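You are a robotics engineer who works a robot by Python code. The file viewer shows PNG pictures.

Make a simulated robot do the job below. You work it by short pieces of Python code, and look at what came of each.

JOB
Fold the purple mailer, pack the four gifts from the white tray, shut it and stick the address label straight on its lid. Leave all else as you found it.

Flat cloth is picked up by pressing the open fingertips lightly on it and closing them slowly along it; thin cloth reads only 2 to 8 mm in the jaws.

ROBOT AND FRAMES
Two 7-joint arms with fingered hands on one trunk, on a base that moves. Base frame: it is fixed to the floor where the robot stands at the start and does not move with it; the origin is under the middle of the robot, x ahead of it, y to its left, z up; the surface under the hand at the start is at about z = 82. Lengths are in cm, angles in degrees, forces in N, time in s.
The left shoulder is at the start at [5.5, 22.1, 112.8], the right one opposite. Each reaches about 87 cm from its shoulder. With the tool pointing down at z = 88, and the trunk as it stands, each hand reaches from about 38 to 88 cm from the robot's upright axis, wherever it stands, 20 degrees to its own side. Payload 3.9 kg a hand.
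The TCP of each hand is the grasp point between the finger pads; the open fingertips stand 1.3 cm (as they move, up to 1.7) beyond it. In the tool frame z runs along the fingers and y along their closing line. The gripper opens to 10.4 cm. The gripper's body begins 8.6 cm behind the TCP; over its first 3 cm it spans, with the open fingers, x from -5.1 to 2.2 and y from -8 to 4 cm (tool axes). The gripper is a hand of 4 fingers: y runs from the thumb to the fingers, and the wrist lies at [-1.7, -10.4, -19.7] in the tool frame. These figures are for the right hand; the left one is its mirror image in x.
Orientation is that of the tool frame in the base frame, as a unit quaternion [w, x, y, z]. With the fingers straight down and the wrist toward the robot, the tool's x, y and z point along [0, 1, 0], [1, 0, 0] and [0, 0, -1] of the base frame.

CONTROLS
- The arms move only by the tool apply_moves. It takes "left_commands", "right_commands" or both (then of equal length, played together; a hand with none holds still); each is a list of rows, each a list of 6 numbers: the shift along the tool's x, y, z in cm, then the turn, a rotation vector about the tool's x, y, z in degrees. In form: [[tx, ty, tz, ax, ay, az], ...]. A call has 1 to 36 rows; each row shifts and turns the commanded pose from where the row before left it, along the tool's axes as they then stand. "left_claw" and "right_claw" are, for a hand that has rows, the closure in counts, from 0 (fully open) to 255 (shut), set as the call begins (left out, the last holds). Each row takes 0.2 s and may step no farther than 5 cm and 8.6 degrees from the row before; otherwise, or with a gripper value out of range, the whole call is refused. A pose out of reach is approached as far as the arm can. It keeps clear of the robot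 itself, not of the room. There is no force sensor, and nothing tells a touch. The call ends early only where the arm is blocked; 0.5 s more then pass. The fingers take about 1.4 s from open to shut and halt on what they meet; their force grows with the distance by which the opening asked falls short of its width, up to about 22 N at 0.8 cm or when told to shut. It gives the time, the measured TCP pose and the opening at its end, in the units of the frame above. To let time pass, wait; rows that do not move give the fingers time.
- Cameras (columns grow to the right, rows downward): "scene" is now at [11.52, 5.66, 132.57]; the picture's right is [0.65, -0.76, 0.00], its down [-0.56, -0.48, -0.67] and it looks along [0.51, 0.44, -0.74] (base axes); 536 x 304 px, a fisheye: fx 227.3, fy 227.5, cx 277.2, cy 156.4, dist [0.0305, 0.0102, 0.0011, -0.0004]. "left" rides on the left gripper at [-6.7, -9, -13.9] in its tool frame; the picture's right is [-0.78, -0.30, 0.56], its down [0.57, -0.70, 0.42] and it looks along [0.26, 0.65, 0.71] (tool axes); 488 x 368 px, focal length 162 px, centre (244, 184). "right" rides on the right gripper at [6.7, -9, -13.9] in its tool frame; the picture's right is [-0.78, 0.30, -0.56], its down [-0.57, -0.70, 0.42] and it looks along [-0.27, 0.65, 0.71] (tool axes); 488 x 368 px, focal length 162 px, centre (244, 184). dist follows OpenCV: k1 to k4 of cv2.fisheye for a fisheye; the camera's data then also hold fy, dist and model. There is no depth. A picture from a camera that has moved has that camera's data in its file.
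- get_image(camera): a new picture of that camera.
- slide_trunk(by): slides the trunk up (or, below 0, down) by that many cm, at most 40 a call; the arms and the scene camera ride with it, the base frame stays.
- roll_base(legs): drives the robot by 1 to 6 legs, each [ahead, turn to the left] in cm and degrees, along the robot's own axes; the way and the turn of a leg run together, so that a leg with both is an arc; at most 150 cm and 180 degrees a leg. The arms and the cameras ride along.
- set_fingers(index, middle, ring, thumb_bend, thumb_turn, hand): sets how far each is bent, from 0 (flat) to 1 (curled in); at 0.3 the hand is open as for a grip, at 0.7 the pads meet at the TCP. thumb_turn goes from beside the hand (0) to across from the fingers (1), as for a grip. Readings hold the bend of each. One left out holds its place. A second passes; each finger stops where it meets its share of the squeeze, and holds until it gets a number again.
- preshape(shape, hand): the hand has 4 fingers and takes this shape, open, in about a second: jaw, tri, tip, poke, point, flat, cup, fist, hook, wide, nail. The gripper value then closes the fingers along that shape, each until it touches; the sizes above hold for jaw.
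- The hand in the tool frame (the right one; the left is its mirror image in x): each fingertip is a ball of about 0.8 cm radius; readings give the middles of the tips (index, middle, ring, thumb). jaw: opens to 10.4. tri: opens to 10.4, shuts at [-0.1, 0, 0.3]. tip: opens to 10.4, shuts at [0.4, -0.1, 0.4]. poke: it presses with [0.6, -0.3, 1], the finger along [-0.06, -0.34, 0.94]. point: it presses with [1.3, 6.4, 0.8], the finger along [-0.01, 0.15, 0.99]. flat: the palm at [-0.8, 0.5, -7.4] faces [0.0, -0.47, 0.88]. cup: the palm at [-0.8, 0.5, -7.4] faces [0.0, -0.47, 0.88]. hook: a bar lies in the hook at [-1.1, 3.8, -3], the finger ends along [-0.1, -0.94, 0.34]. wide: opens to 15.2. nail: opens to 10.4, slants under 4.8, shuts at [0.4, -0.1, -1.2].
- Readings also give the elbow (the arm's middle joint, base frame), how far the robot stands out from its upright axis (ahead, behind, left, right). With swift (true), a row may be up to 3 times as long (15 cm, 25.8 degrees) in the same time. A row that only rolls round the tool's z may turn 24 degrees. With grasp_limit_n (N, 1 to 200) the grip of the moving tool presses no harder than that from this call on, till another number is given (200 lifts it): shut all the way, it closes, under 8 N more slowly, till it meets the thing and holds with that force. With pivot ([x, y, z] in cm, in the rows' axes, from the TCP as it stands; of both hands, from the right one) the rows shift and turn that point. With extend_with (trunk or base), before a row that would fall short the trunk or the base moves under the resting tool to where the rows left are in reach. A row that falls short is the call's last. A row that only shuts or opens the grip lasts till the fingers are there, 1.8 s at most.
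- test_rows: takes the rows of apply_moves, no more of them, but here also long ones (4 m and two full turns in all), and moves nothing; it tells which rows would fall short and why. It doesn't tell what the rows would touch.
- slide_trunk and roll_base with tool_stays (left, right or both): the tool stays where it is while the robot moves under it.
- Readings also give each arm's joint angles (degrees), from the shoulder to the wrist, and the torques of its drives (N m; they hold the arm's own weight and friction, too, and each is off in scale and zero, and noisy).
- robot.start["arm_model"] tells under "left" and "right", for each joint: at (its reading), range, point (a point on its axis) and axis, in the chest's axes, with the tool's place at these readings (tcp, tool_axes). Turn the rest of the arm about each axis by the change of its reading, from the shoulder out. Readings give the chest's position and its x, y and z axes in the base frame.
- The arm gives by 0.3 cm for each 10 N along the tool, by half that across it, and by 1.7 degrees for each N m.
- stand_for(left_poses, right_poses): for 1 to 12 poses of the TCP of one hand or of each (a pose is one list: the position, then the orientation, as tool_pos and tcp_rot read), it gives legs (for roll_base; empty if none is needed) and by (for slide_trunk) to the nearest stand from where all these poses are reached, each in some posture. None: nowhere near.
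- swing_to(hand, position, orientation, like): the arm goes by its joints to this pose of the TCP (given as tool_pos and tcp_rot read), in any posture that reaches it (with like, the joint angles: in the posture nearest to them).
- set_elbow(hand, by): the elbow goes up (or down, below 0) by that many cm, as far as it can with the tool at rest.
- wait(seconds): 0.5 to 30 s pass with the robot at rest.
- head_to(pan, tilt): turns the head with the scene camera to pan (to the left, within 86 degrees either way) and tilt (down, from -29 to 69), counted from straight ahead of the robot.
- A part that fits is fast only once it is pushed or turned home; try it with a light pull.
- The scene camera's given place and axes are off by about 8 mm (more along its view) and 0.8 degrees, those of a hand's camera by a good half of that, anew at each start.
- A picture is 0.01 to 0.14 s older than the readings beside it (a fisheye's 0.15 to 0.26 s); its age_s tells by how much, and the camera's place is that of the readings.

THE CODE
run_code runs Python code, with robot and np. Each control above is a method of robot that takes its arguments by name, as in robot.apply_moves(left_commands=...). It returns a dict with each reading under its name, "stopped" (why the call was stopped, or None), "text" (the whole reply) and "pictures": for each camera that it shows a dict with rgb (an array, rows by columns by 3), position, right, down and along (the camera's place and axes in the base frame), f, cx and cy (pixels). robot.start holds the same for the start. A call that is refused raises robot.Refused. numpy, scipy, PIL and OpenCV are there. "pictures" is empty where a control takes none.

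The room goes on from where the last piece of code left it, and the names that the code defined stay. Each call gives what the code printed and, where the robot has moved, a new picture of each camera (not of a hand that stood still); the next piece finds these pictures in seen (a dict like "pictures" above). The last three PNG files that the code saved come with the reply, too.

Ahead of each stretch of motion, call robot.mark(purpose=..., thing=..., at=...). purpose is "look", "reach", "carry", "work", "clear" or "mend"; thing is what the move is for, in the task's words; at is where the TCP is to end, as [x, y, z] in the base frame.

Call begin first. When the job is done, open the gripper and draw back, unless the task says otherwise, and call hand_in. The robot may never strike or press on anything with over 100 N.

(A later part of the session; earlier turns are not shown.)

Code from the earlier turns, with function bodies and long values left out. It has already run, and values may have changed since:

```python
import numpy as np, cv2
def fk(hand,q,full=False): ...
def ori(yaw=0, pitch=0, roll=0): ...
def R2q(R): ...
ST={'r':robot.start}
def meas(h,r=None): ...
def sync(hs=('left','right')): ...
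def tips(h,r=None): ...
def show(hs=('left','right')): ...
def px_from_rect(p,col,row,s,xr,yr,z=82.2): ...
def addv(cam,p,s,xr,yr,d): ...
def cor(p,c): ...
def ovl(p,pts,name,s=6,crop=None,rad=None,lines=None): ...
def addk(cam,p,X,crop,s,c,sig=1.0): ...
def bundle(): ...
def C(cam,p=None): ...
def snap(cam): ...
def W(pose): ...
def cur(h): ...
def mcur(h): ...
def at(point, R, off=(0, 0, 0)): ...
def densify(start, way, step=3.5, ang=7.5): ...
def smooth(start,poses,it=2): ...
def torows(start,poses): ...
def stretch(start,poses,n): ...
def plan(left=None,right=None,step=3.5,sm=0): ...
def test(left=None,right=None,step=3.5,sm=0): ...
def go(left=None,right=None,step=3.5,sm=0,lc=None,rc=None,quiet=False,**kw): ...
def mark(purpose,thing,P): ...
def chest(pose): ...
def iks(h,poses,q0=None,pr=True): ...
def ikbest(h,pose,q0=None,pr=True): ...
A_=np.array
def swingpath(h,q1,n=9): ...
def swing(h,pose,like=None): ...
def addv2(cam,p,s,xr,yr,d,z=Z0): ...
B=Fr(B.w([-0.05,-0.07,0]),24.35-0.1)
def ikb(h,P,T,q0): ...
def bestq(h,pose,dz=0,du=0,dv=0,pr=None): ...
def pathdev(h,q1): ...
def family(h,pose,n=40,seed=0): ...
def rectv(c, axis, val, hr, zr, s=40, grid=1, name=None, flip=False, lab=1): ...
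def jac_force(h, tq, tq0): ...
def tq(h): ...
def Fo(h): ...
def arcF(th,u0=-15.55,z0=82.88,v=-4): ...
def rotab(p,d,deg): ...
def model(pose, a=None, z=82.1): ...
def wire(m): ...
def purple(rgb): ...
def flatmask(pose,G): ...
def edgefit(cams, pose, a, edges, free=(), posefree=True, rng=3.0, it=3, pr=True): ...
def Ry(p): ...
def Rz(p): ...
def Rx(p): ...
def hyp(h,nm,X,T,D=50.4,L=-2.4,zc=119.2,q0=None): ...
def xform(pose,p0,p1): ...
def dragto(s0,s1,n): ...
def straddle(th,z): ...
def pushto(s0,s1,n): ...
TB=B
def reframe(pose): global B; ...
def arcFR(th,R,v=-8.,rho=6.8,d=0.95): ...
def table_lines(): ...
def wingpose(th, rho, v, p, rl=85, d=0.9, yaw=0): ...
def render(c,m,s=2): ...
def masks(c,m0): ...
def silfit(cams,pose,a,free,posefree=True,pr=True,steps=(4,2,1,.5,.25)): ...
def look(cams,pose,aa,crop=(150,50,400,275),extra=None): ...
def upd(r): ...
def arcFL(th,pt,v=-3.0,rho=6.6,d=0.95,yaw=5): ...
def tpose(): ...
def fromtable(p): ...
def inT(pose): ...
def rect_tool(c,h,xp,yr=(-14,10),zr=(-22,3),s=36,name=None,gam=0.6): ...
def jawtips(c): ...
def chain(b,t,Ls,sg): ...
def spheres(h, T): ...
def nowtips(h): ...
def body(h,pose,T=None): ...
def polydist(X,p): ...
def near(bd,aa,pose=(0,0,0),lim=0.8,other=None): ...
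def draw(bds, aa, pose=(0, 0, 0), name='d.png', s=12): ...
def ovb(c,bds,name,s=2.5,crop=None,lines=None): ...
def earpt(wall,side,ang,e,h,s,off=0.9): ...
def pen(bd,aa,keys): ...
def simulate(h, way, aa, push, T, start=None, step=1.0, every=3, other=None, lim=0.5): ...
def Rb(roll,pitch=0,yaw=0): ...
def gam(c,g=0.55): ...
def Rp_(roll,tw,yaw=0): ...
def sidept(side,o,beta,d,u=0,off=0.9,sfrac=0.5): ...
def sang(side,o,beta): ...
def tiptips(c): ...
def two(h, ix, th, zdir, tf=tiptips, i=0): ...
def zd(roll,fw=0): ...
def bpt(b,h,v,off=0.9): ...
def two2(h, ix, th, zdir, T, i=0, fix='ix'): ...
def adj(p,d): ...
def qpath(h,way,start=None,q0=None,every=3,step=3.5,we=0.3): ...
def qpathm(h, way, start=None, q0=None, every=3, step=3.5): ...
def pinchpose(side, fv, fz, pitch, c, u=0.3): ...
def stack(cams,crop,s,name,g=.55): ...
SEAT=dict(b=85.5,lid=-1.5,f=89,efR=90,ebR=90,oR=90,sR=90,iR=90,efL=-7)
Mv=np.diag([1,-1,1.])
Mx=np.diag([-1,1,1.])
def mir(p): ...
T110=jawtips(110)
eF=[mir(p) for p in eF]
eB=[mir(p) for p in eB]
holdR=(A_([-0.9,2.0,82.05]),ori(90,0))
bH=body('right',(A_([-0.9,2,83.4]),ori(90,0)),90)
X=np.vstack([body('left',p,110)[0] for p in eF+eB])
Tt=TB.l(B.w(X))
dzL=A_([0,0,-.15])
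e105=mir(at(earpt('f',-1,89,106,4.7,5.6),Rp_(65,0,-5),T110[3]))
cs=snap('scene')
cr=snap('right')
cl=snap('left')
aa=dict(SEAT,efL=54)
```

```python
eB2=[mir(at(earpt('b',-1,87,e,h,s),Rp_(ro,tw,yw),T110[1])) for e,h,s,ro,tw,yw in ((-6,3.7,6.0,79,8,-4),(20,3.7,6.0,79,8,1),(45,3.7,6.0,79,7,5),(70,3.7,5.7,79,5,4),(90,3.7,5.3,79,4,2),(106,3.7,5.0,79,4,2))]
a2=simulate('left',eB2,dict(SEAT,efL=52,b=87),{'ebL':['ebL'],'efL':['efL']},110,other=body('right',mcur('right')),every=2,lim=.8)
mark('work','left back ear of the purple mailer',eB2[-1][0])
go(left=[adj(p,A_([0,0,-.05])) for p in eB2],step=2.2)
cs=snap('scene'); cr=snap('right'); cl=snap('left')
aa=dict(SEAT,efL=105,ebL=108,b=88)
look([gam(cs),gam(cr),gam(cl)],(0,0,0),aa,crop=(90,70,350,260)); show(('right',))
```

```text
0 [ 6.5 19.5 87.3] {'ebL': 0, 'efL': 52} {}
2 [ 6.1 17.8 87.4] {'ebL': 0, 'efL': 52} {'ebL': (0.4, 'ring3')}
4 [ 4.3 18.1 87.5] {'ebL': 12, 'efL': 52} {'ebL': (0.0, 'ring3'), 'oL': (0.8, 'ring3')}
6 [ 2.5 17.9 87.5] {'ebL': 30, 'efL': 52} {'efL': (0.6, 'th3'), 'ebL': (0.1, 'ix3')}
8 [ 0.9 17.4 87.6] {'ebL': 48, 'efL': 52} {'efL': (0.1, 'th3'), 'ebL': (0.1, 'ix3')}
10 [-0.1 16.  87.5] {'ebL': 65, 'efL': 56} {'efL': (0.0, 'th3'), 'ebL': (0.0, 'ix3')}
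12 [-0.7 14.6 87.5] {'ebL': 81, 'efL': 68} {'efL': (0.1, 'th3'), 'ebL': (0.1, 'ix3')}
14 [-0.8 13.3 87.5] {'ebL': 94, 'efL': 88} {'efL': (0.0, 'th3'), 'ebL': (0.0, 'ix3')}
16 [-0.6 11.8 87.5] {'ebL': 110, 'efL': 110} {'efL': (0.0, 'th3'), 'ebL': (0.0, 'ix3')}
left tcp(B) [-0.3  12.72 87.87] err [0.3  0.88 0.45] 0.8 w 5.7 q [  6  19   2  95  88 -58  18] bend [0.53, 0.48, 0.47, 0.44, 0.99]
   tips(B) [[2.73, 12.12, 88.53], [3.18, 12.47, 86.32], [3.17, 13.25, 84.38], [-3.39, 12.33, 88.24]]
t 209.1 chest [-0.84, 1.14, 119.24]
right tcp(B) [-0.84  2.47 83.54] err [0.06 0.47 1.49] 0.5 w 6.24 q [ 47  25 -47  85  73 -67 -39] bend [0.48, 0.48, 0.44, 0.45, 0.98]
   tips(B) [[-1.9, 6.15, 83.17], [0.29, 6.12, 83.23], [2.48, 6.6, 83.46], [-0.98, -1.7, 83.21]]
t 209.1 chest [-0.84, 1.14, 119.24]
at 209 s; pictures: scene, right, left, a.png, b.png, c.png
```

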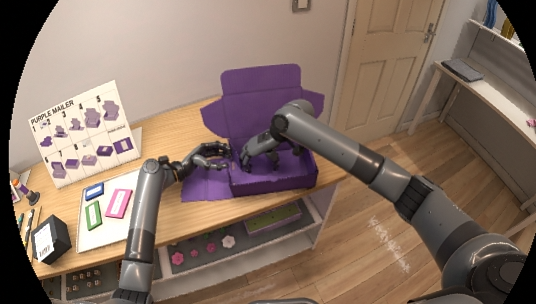

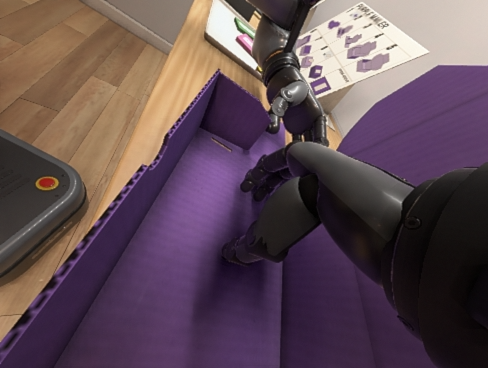

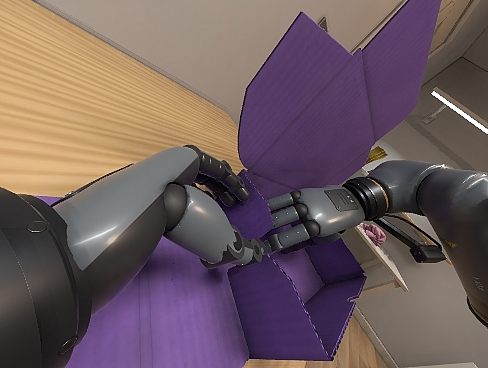

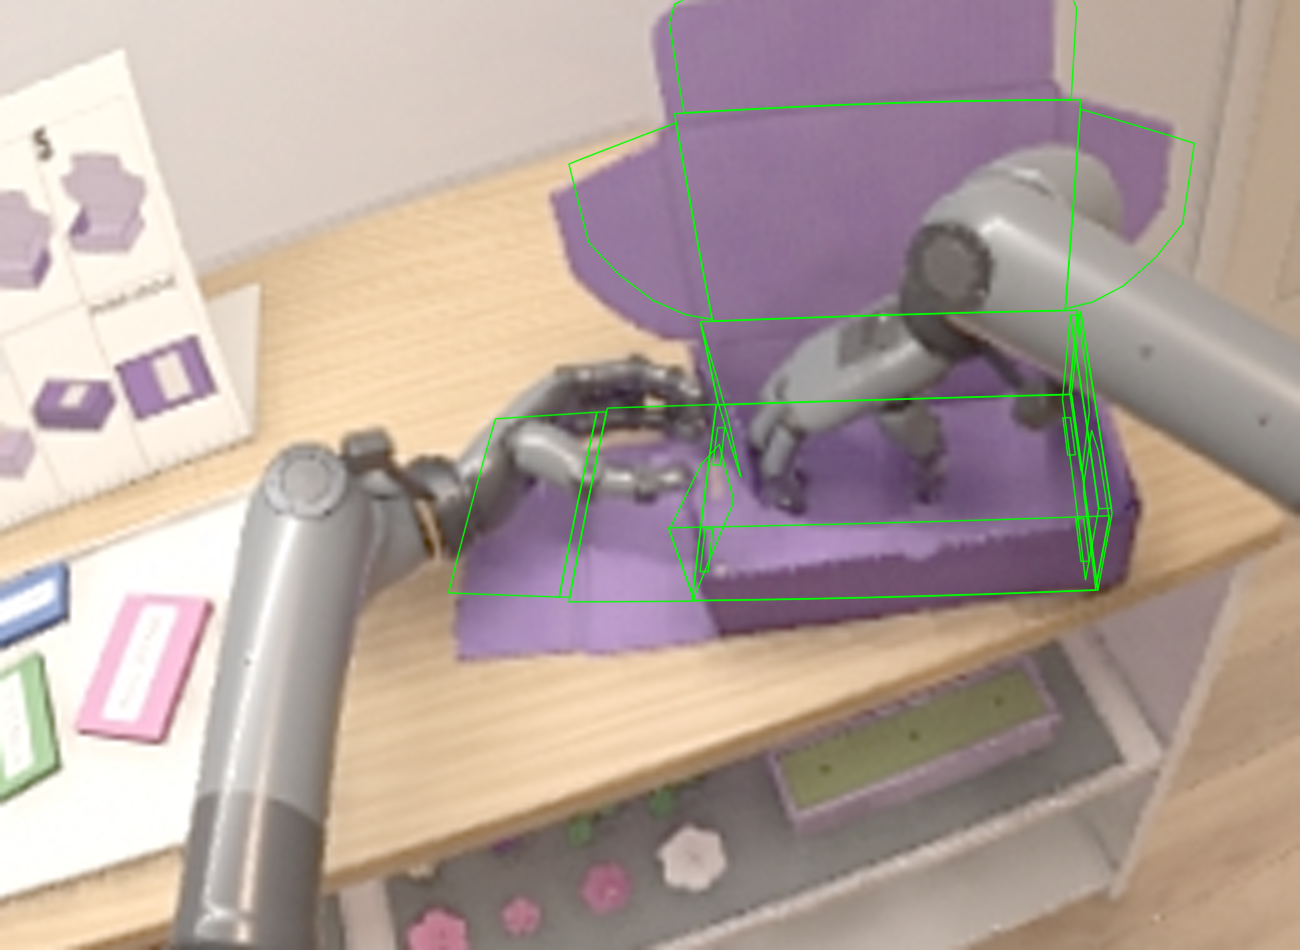

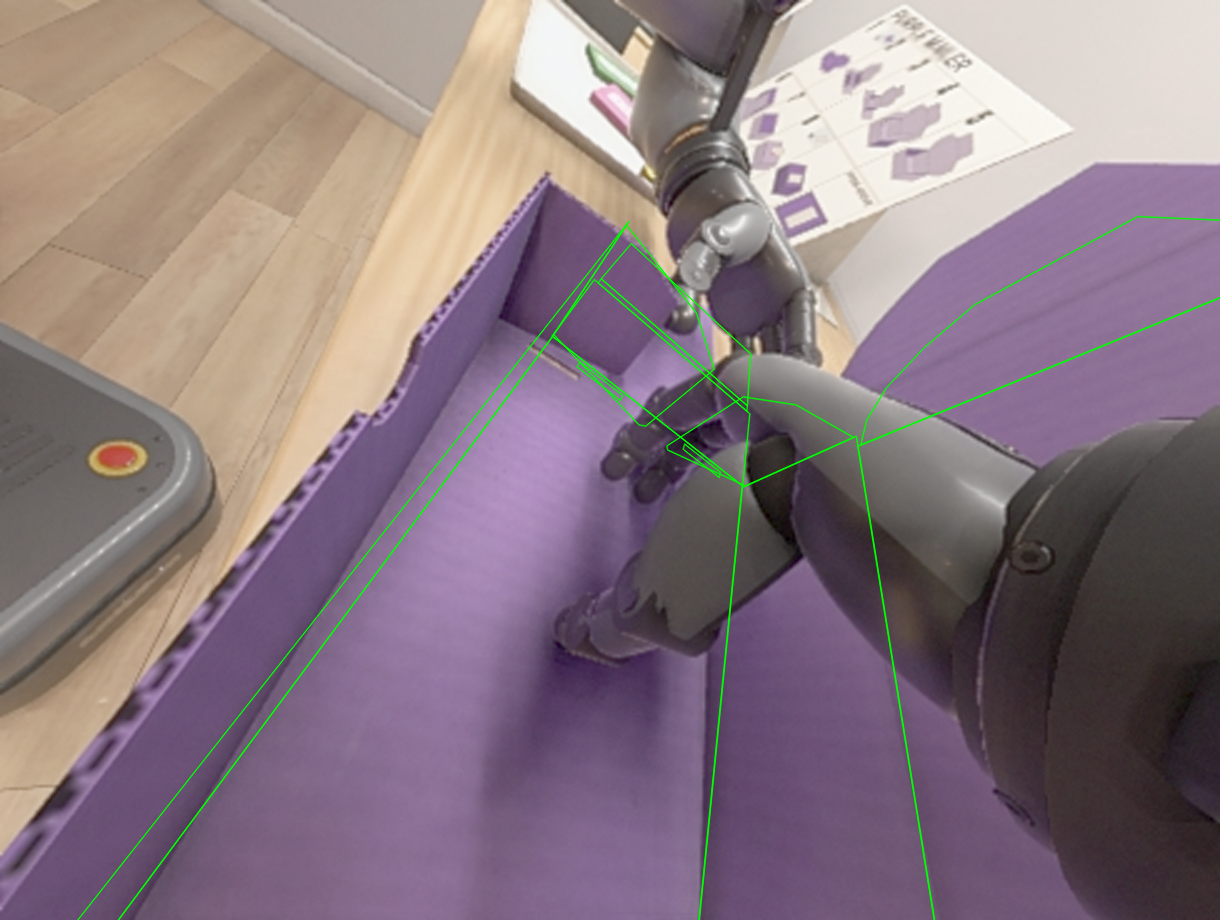

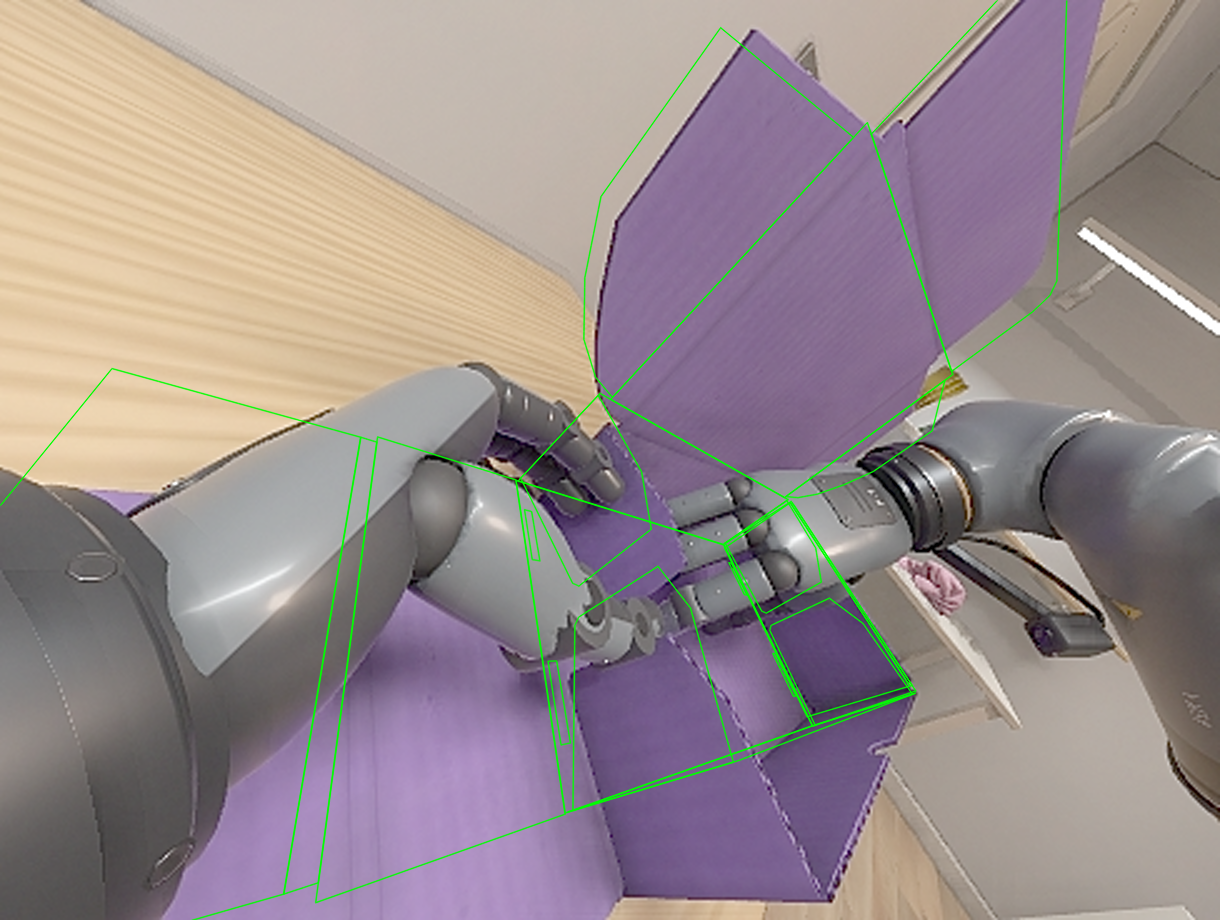

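```python
bp,aa=silfit([cs,cr],(-1.6,-.8,7),dict(SEAT,efL=85,ebL=112,b=88),['b','lid'])
look([gam(cs),gam(cr),gam(cl)],bp,aa,crop=(140,50,400,260),extra=table_lines())
```

```text
pose [-1.85 -0.43  6.7 ] {'b': 82.5, 'lid': 1.4} cost 3895
at 209 s; pictures: a.png, b.png, c.png
```

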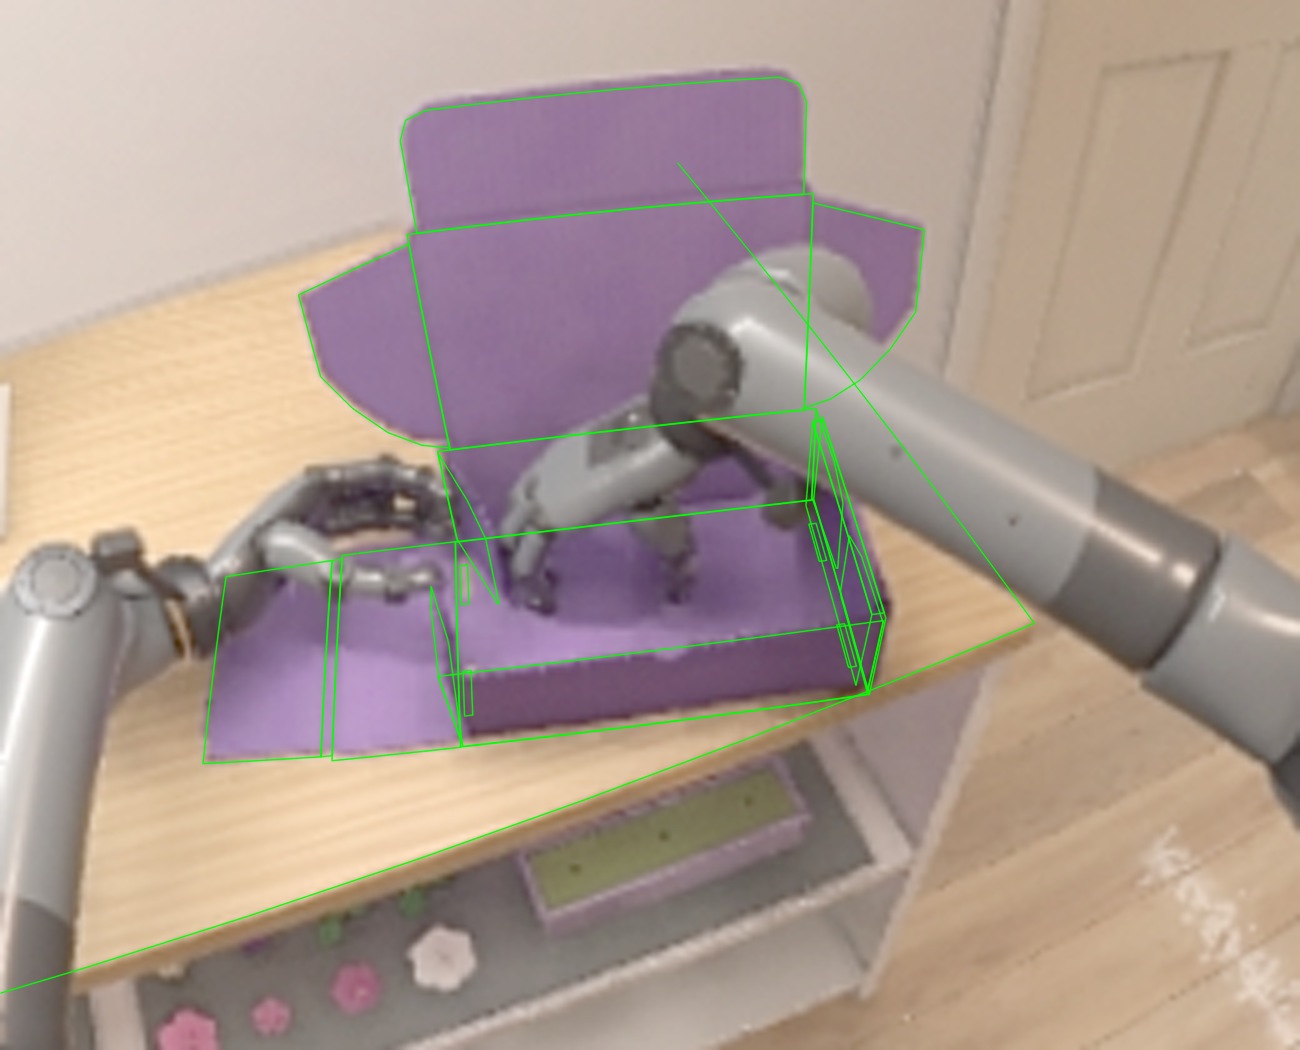

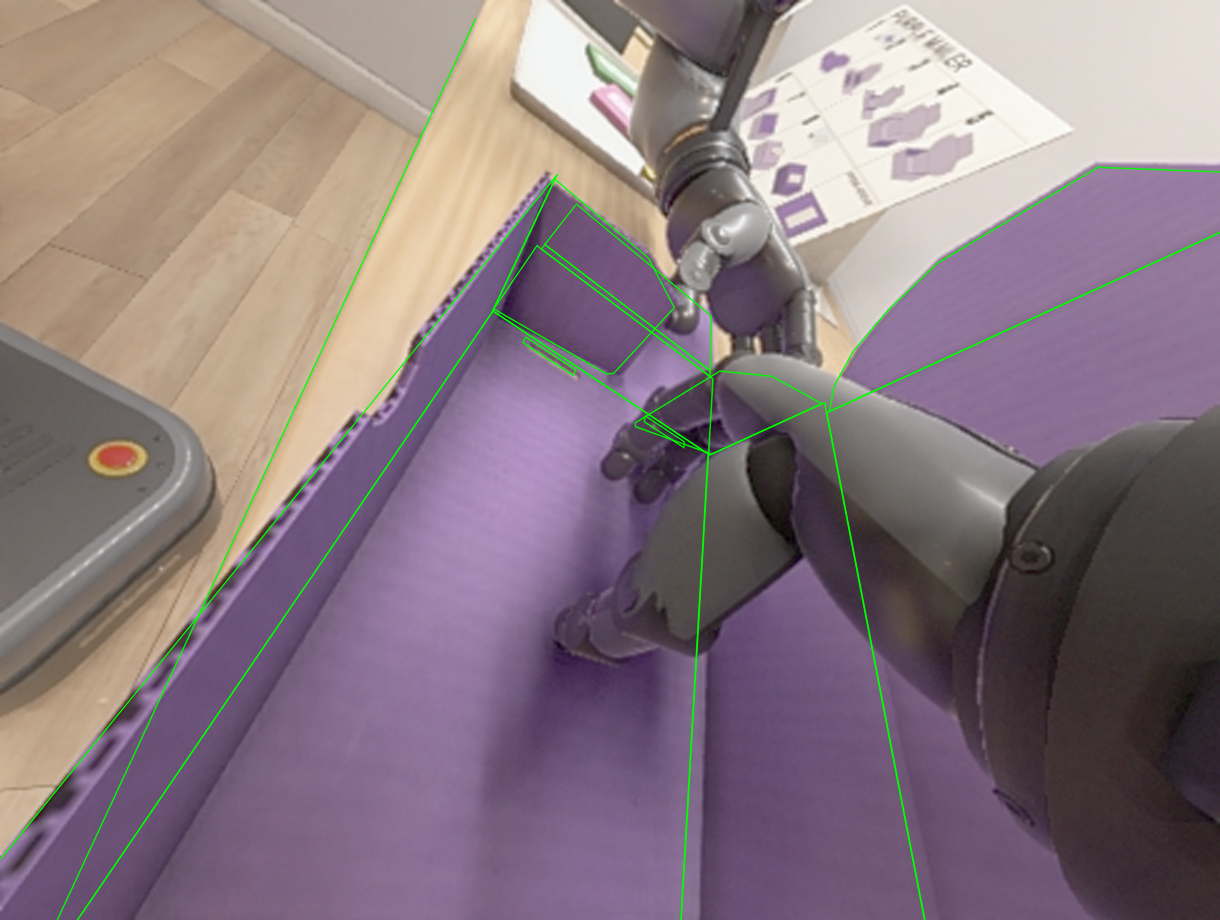

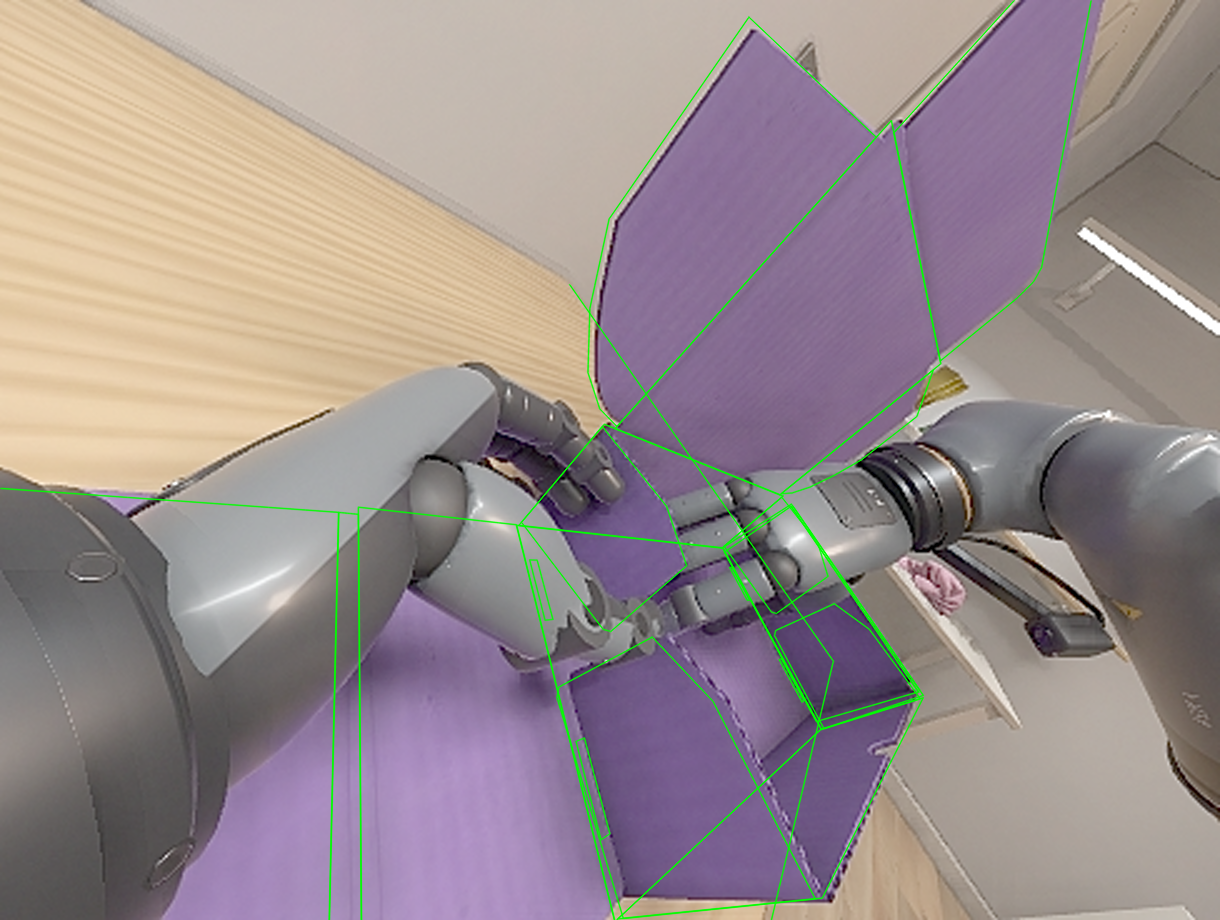

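```python
reframe((-1.4,-0.6,6.7)); print(tpose()); show()
SE=dict(SEAT,b=85,f=85,efL=54,ebL=55)
def rotabout(c,a):
    p=Rz(a)@(-A_([c[0],c[1],0]))+[c[0],c[1],0]; return A_([p[0],p[1],a])
pred=rotabout((2.5,-15),20.5)
m=model(pred,SE); print('flap corners TB',TB.l(B.w(m['iL']))[:,:2].round(1).tolist(),'base',TB.l(B.w(m['base']))[:,:2].round(1).tolist())
pb=[mir(at(A_([6.6,-16.2,86.2]),Rp_(78,12,-3),T110[1])),mir(at(A_([10.3,-14.8,86.0]),Rp_(76,26,-3),T110[1])),mir(at(A_([10.4,-11.2,86.0]),Rp_(76,26,0),T110[1]))]
pc=mir(at(A_([9.7,-11.2,86.0]),Rp_(76,26,0),T110[1]))
simulate('left',pb+[pc],SE,{},110,every=2,lim=.6,start=mcur('left'))
hov=(A_([-2.2,4,92.8]),ori(88,6))
pushL=[xform(pc,(0,0,0),rotabout((2.5,-15),a)) for a in (0,7,14,20.5)]; pushR=[xform(hov,(0,0,0),rotabout((2.5,-15),a)) for a in (0,7,14,20.5)]
test(left=pb+pushL,right=pushR); qpathm('left',pb+pushL); qpathm('right',pushR);
print(near(body('right',hov,0),SE,other=body('left',pc,110),lim=3))
```

```text
[ -7.31  -9.12 -14.8 ]
left tcp(B) [ 2.65 13.1  87.87] err [0.4  0.84 0.45] 0.8 w 5.7 q [  6  19   2  95  88 -58  18] bend [0.53, 0.48, 0.47, 0.44, 0.99]
   tips(B) [[5.59, 12.15, 88.53], [6.08, 12.45, 86.32], [6.15, 13.23, 84.38], [-0.47, 13.08, 88.24]]
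right tcp(B) [ 0.91  2.98 83.54] err [0.11 0.46 1.49] 0.5 w 6.24 q [ 47  25 -47  85  73 -67 -39] bend [0.48, 0.48, 0.44, 0.45, 0.98]
   tips(B) [[0.29, 6.77, 83.17], [2.46, 6.47, 83.23], [4.7, 6.7, 83.46], [0.29, -1.14, 83.21]]
t 209.1 chest [-0.84, 1.14, 119.24]
flap corners TB [[-22.3, 10.4], [-22.8, 18.0], [-8.3, 19.4], [-7.2, 11.9]] base [[-19.4, -22.6], [-21.8, 1.8], [-6.0, 3.4], [-3.6, -21.0]]
0 [ 2.7 13.7 87.9] {} {'efL': (-0.1, 'th2'), 'ebL': (-0.7, 'mid3')}
2 [ 3.  14.9 88. ] {} {'efL': (0.1, 'th2'), 'ebL': (-0.0, 'ix3')}
4 [ 3.2 16.  88.1] {} {'efL': (0.5, 'th3')}
6 [ 4.9 15.4 88.3] {} {}
8 [ 6.6 14.7 88.5] {} {}
10 [ 7.4 13.5 88.7] {} {}
12 [ 7.5 11.8 88.7] {} {}
14 [ 6.8 11.  88.7] {} {'b': (-0.3, 'ring3'), 'ebL': (-0.3, 'ring3')}
10 rows: every row is in reach
left fingertips at the last pose, as now bent (base frame): [[53.7, 17.9, 88.2], [53.1, 18.1, 86.2], [52.0, 18.4, 84.3], [48.8, 14.5, 90.2]]
right fingertips at the last pose, as now bent (base frame): [[43.9, 9.0, 93.0], [45.8, 9.9, 93.1], [47.6, 11.4, 93.4], [48.4, 2.6, 92.3]]
   0 [  4  18   2  98  84 -56  23] 0.0
   3 [  4  18   0 103  66 -54  48] 0.0
   6 [ 10  17  -4  99  59 -57  59] 0.0
   9 [-17   0 -12 124  23 -50  76] 0.01
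   0 [ 46  27 -46  88  75 -68 -39] 0.0
   3 [ 47  30 -41  98  80 -73 -35] 0.0
   6 [ 44  34 -39 105  92 -84 -51] 0.0
{'hand': (1.9, 'ring3', 'th3')}
at 209 s; pictures: scene
```

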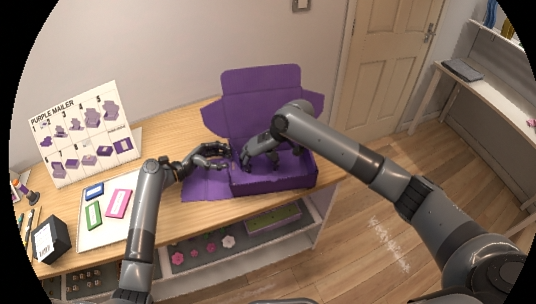

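```python
hov=(A_([-1.8,2.5,92.8]),ori(88,6))
pushL=[xform(pc,(0,0,0),rotabout((2.5,-15),a)) for a in (0,5,10,15)]; pushR=[xform(hov,(0,0,0),rotabout((2.5,-15),a)) for a in (0,5,10,15)]
mark('reach','back wall of the purple mailer',pb[-1][0])
go(left=pb,right=[(A_([0.8,2.5,82.3]),cur('right')[1],0.12),(A_([0.3,2.4,86]),ori(85,2)),(A_([-1,2.4,91]),ori(87,5))],step=2.2,quiet=True)
mark('carry','purple mailer',pushL[-1][0])
go(left=pushL,right=pushR,step=1.8)
cs=snap('scene'); cr=snap('right'); cl=snap('left')
bp,aa=silfit([cs,cr],rotabout((2.5,-15),15),SE,['b','f'])
look([gam(cs),gam(cr),gam(cl)],bp,aa,crop=(140,60,400,280),extra=table_lines())
m=model(bp,SE); print('flap corners TB',TB.l(B.w(m['iL']))[:,:2].round(1).tolist(),'base',TB.l(B.w(m['base']))[:,:2].round(1).tolist())
```

```text
left tcp(B) [-0.15 11.06 88.74] err [-0.09 -0.12  0.09] 0.8 w 5.82 q [ -9  13 -12 120  33 -49  79] bend [0.48, 0.47, 0.47, 0.48, 1.0]
   tips(B) [[3.64, 11.83, 87.93], [2.39, 11.95, 86.03], [1.47, 12.74, 84.32], [-3.28, 9.51, 90.24]]
right tcp(B) [-6.13  0.85 93.1 ] err [0.05 0.06 0.3 ] 0.3 w 6.64 q [ 45  34 -39 102  91 -81 -48] bend [0.45, 0.44, 0.44, 0.44, 0.99]
   tips(B) [[-8.11, 4.62, 93.1], [-5.96, 5.08, 93.2], [-3.78, 5.59, 93.45], [-5.21, -3.23, 92.37]]
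t 213.8 chest [-0.65, 0.98, 119.23]
pose [-3.55 -1.16 17.7 ] {'b': 85.0, 'f': 84.0} cost 2374
flap corners TB [[-19.7, 11.1], [-19.8, 18.7], [-5.2, 19.4], [-4.5, 11.8]] base [[-18.3, -22.0], [-19.6, 2.5], [-3.7, 3.3], [-2.5, -21.2]]
at 214 s; pictures: scene, right, left, a.png, b.png, c.png
```

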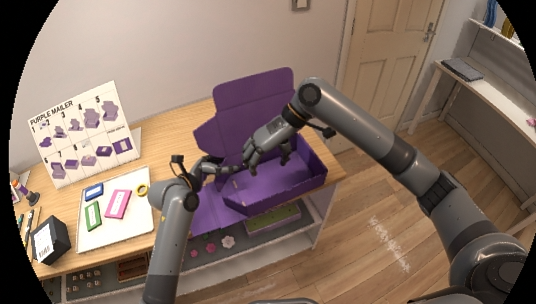

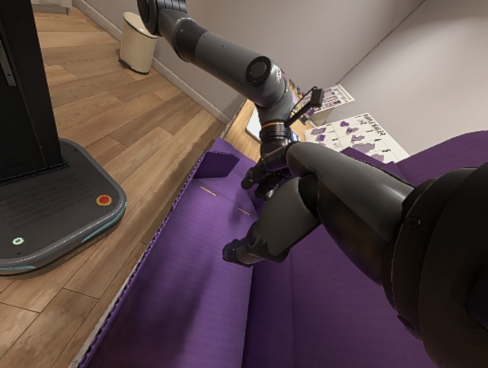

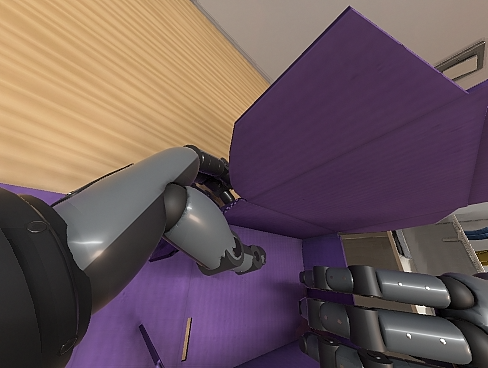

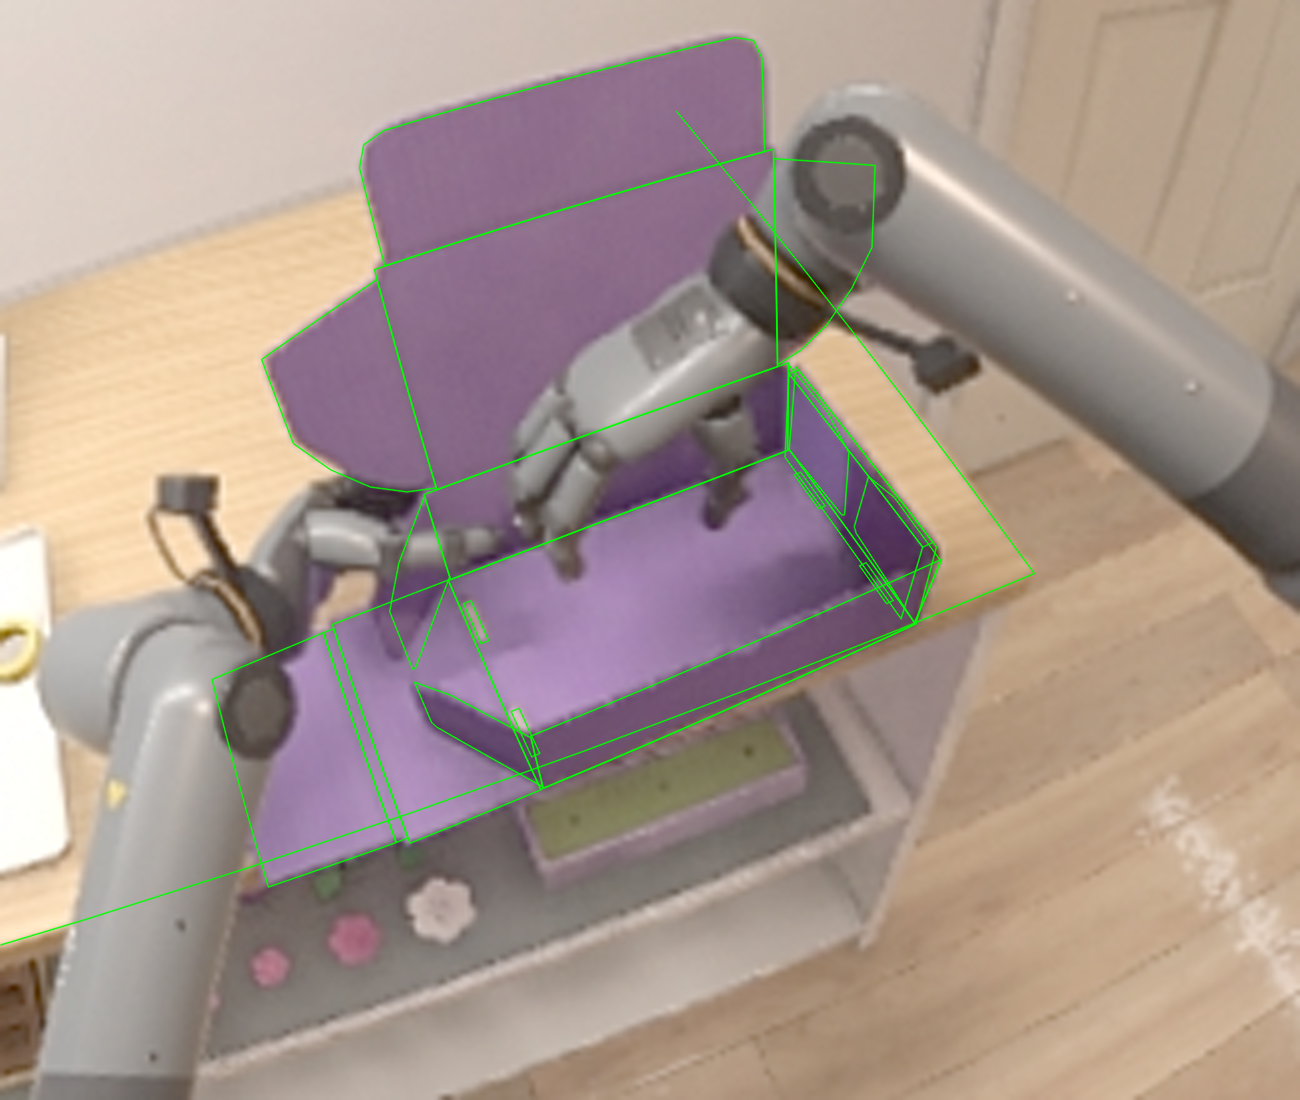

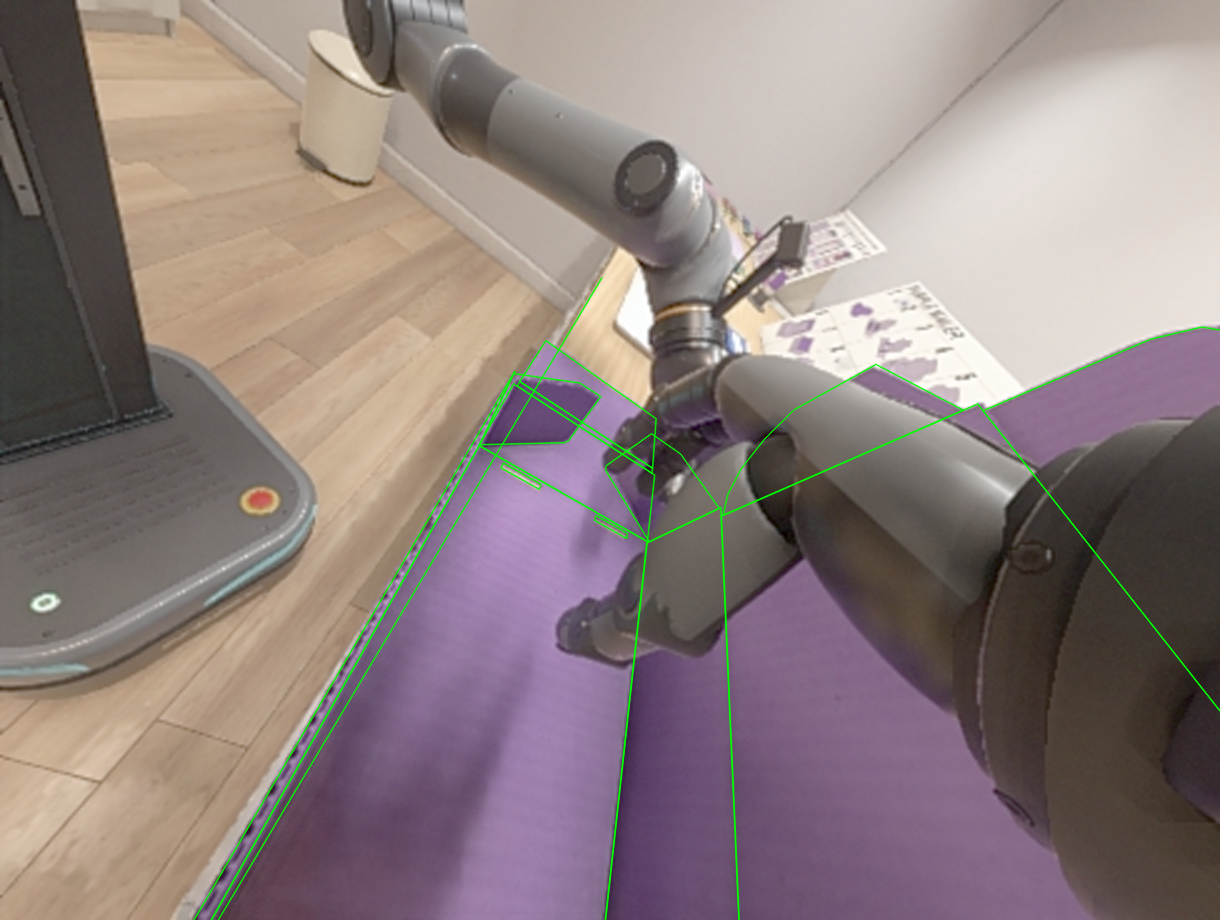

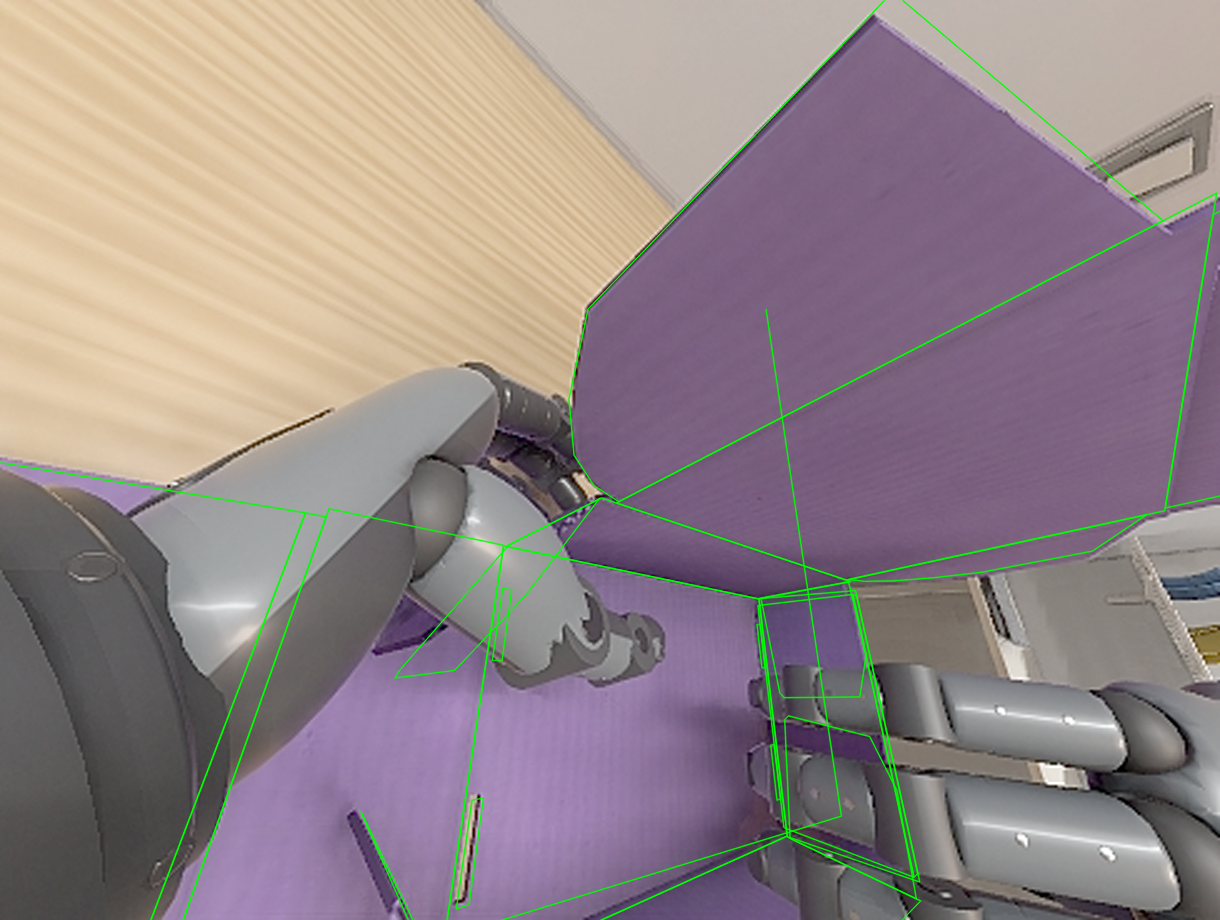

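```python
Bsave=B; bp0=bp.copy()
pred=bp0+(rotabout((2.5,-15),18.6)-rotabout((2.5,-15),15))*[1,1,1.15]
reframe(pred); print(tpose()); m=model((0,0,0),SE); print('flap TB',TB.l(B.w(m['iL']))[:,:2].round(1).tolist())
T20=jawtips(20); T70=jawtips(70)
def Lp(ix,ro,tw,yw,T): return mir(at(A_([ix[0],-ix[1],ix[2]]),Rp_(ro,tw,yw),T[0]))
for ro,tw,yw in ((82,0,0),(82,-15,0),(70,0,0),(70,-20,5),(60,-10,10)):
    ent=[Lp((4,24,89),74,10,0,T20),Lp((-3,31,88),ro,tw,yw,T20),Lp((-7,31,84),ro,tw,yw,T20),Lp((-7,30.5,80.3),ro,tw,yw,T20),Lp((-5.9,26.6,80.6),ro,tw,yw,T20)]
    print(ro,tw,yw,near(body('left',ent[-1],20),SE,lim=1.2),'ring/thumb',(ent[-1][0]+(T20*[-1,1,1])@ent[-1][1].T)[2:].round(1).tolist())
    q=qpathm('left',ent,every=30)
    A=np.array(ST['r']['chest axes']).T; print('    elbow, wrist (chest)',fk('left',q,1)[2][3].round(),fk('left',q,1)[2][5].round())
    test(left=ent)
B=Bsave
```

```text
[-11.97  -9.53   7.04]
flap TB [[-22.1, 10.2], [-22.7, 17.8], [-8.2, 19.6], [-7.0, 12.0]]
82 0 0 {'iL': (0.3, 'ix2')} ring/thumb [[-5.8, 27.5, 76.1], [-17.0, 27.0, 79.5]]
   0 [-15  15 -11 125  34 -46  76] 0.0
   14 [-55   2   6 122 113 -48 -25] 0.0
    elbow, wrist (chest) [-16.  21. -19.] [ 11.  31. -39.]
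15 rows: every row is in reach
left fingertips at the last pose, as now bent (base frame): [[30.7, 22.8, 80.7], [30.5, 23.0, 78.6], [30.2, 23.7, 76.5], [24.1, 19.1, 79.7]]
82 -15 0 {'iL': (0.3, 'ix2'), 'table': (0.9, 'ring3')} ring/thumb [[-4.6, 27.5, 76.2], [-16.3, 27.3, 76.7]]
   0 [-15  15 -11 125  34 -46  76] 0.0
   15 [-38  50 -39 108  31  47  59] 0.0
    elbow, wrist (chest) [ -8.  42. -16.] [ 12.  32. -43.]
16 rows: every row is in reach
left fingertips at the last pose, as now bent (base frame): [[30.7, 22.9, 80.2], [31.0, 23.4, 78.2], [31.2, 24.4, 76.2], [24.5, 19.7, 77.4]]
70 0 0 {'iL': (-0.1, 'ix2')} ring/thumb [[-5.8, 28.5, 76.4], [-17.0, 27.2, 79.6]]
   0 [-15  15 -11 125  34 -46  76] 0.0
   14 [-51  55 -28 131  59  21  38] 0.0
    elbow, wrist (chest) [-11.  43. -11.] [ 12.  31. -34.]
15 rows: every row is in reach
left fingertips at the last pose, as now bent (base frame): [[30.6, 22.8, 80.7], [30.2, 23.4, 78.7], [29.7, 24.5, 76.8], [24.0, 19.3, 79.8]]
70 -20 5 {'iL': (-0.2, 'ix2'), 'table': (0.4, 'ring2')} ring/thumb [[-4.1, 28.2, 76.7], [-15.7, 29.3, 76.1]]
   0 [-15  15 -11 125  34 -46  76] 0.0
   16 [-39  58 -37 113  31  40  52] 0.0
    elbow, wrist (chest) [ -7.  45. -13.] [ 14.  35. -39.]
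17 rows: every row is in reach
left fingertips at the last pose, as now bent (base frame): [[30.6, 23.2, 80.1], [31.0, 24.1, 78.3], [31.2, 25.5, 76.5], [24.0, 21.4, 76.9]]
60 -10 10 {'iL': (-0.6, 'ix2'), 'table': (0.8, 'ring2')} ring/thumb [[-4.6, 28.9, 76.8], [-16.2, 30.1, 78.0]]
   0 [-15  15 -11 125  34 -46  76] 0.0
   15 [-48  62 -27 126  35  20  51] 0.0
    elbow, wrist (chest) [-9. 45. -9.] [ 14.  35. -33.]
16 rows: every row is in reach
left fingertips at the last pose, as now bent (base frame): [[30.5, 23.3, 80.4], [30.4, 24.4, 78.6], [30.4, 25.9, 77.0], [23.3, 21.8, 78.5]]
at 214 s; pictures: scene
```

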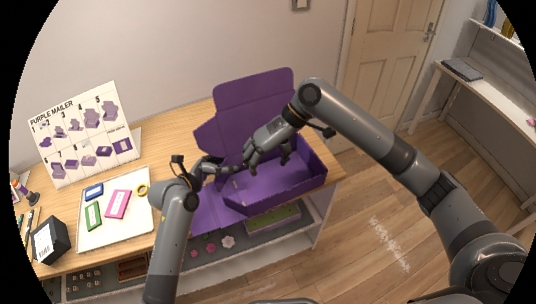

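```python
p2=rotabout((2.5,-15),17.6)
outL=[mir(at(A_([10.8,-14.5,86.6]),Rp_(74,22,0),T110[1])),mir(at(A_([8.5,-20.5,89]),Rp_(66,5,0),T110[1]))]
mark('carry','purple mailer',xform(pc,(0,0,0),p2)[0])
go(left=[(*xform(pc,(0,0,0),p2),0.8)]+[xform(p,(0,0,0),p2) for p in outL],right=[xform(hov,(0,0,0),p2)],step=3)
cs=snap('scene'); cr=snap('right'); cl=snap('left')
bp,aa=silfit([cs,cr],bp0+(p2-rotabout((2.5,-15),15)),dict(SE,ebL=50),['b','f'])
look([gam(cs),gam(cr),gam(cl)],bp,aa,crop=(140,60,400,280),extra=table_lines())
m=model(bp,SE); print('flap corners TB',TB.l(B.w(m['iL']))[:,:2].round(1).tolist(),'base',TB.l(B.w(m['base']))[:,:2].round(1).tolist())
```

```text
left tcp(B) [-5.98 19.17 90.54] err [-0.06 -0.17  0.08] 0.6 w 5.82 q [-25  32  -7 133  41 -34  64] bend [0.48, 0.47, 0.47, 0.48, 1.0]
   tips(B) [[-2.09, 19.7, 91.02], [-2.74, 20.42, 88.96], [-3.22, 21.53, 87.17], [-9.47, 17.66, 90.67]]
right tcp(B) [-6.75  0.4  93.05] err [0.14 0.02 0.25] 0.3 w 6.64 q [ 45  35 -38 103  93 -83 -50] bend [0.45, 0.44, 0.44, 0.44, 0.99]
   tips(B) [[-8.9, 4.08, 93.05], [-6.77, 4.64, 93.15], [-4.62, 5.25, 93.39], [-5.63, -3.63, 92.31]]
t 215.8 chest [-0.53, 1.13, 119.13]
pose [-4.17 -1.4  20.  ] {'b': 85.0, 'f': 85.0} cost 2162
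flap corners TB [[-21.2, 10.6], [-21.5, 18.2], [-7.0, 19.6], [-6.0, 12.0]] base [[-18.5, -22.3], [-20.7, 2.1], [-4.9, 3.5], [-2.7, -20.9]]
at 216 s; pictures: scene, right, left, a.png, b.png, c.png
```

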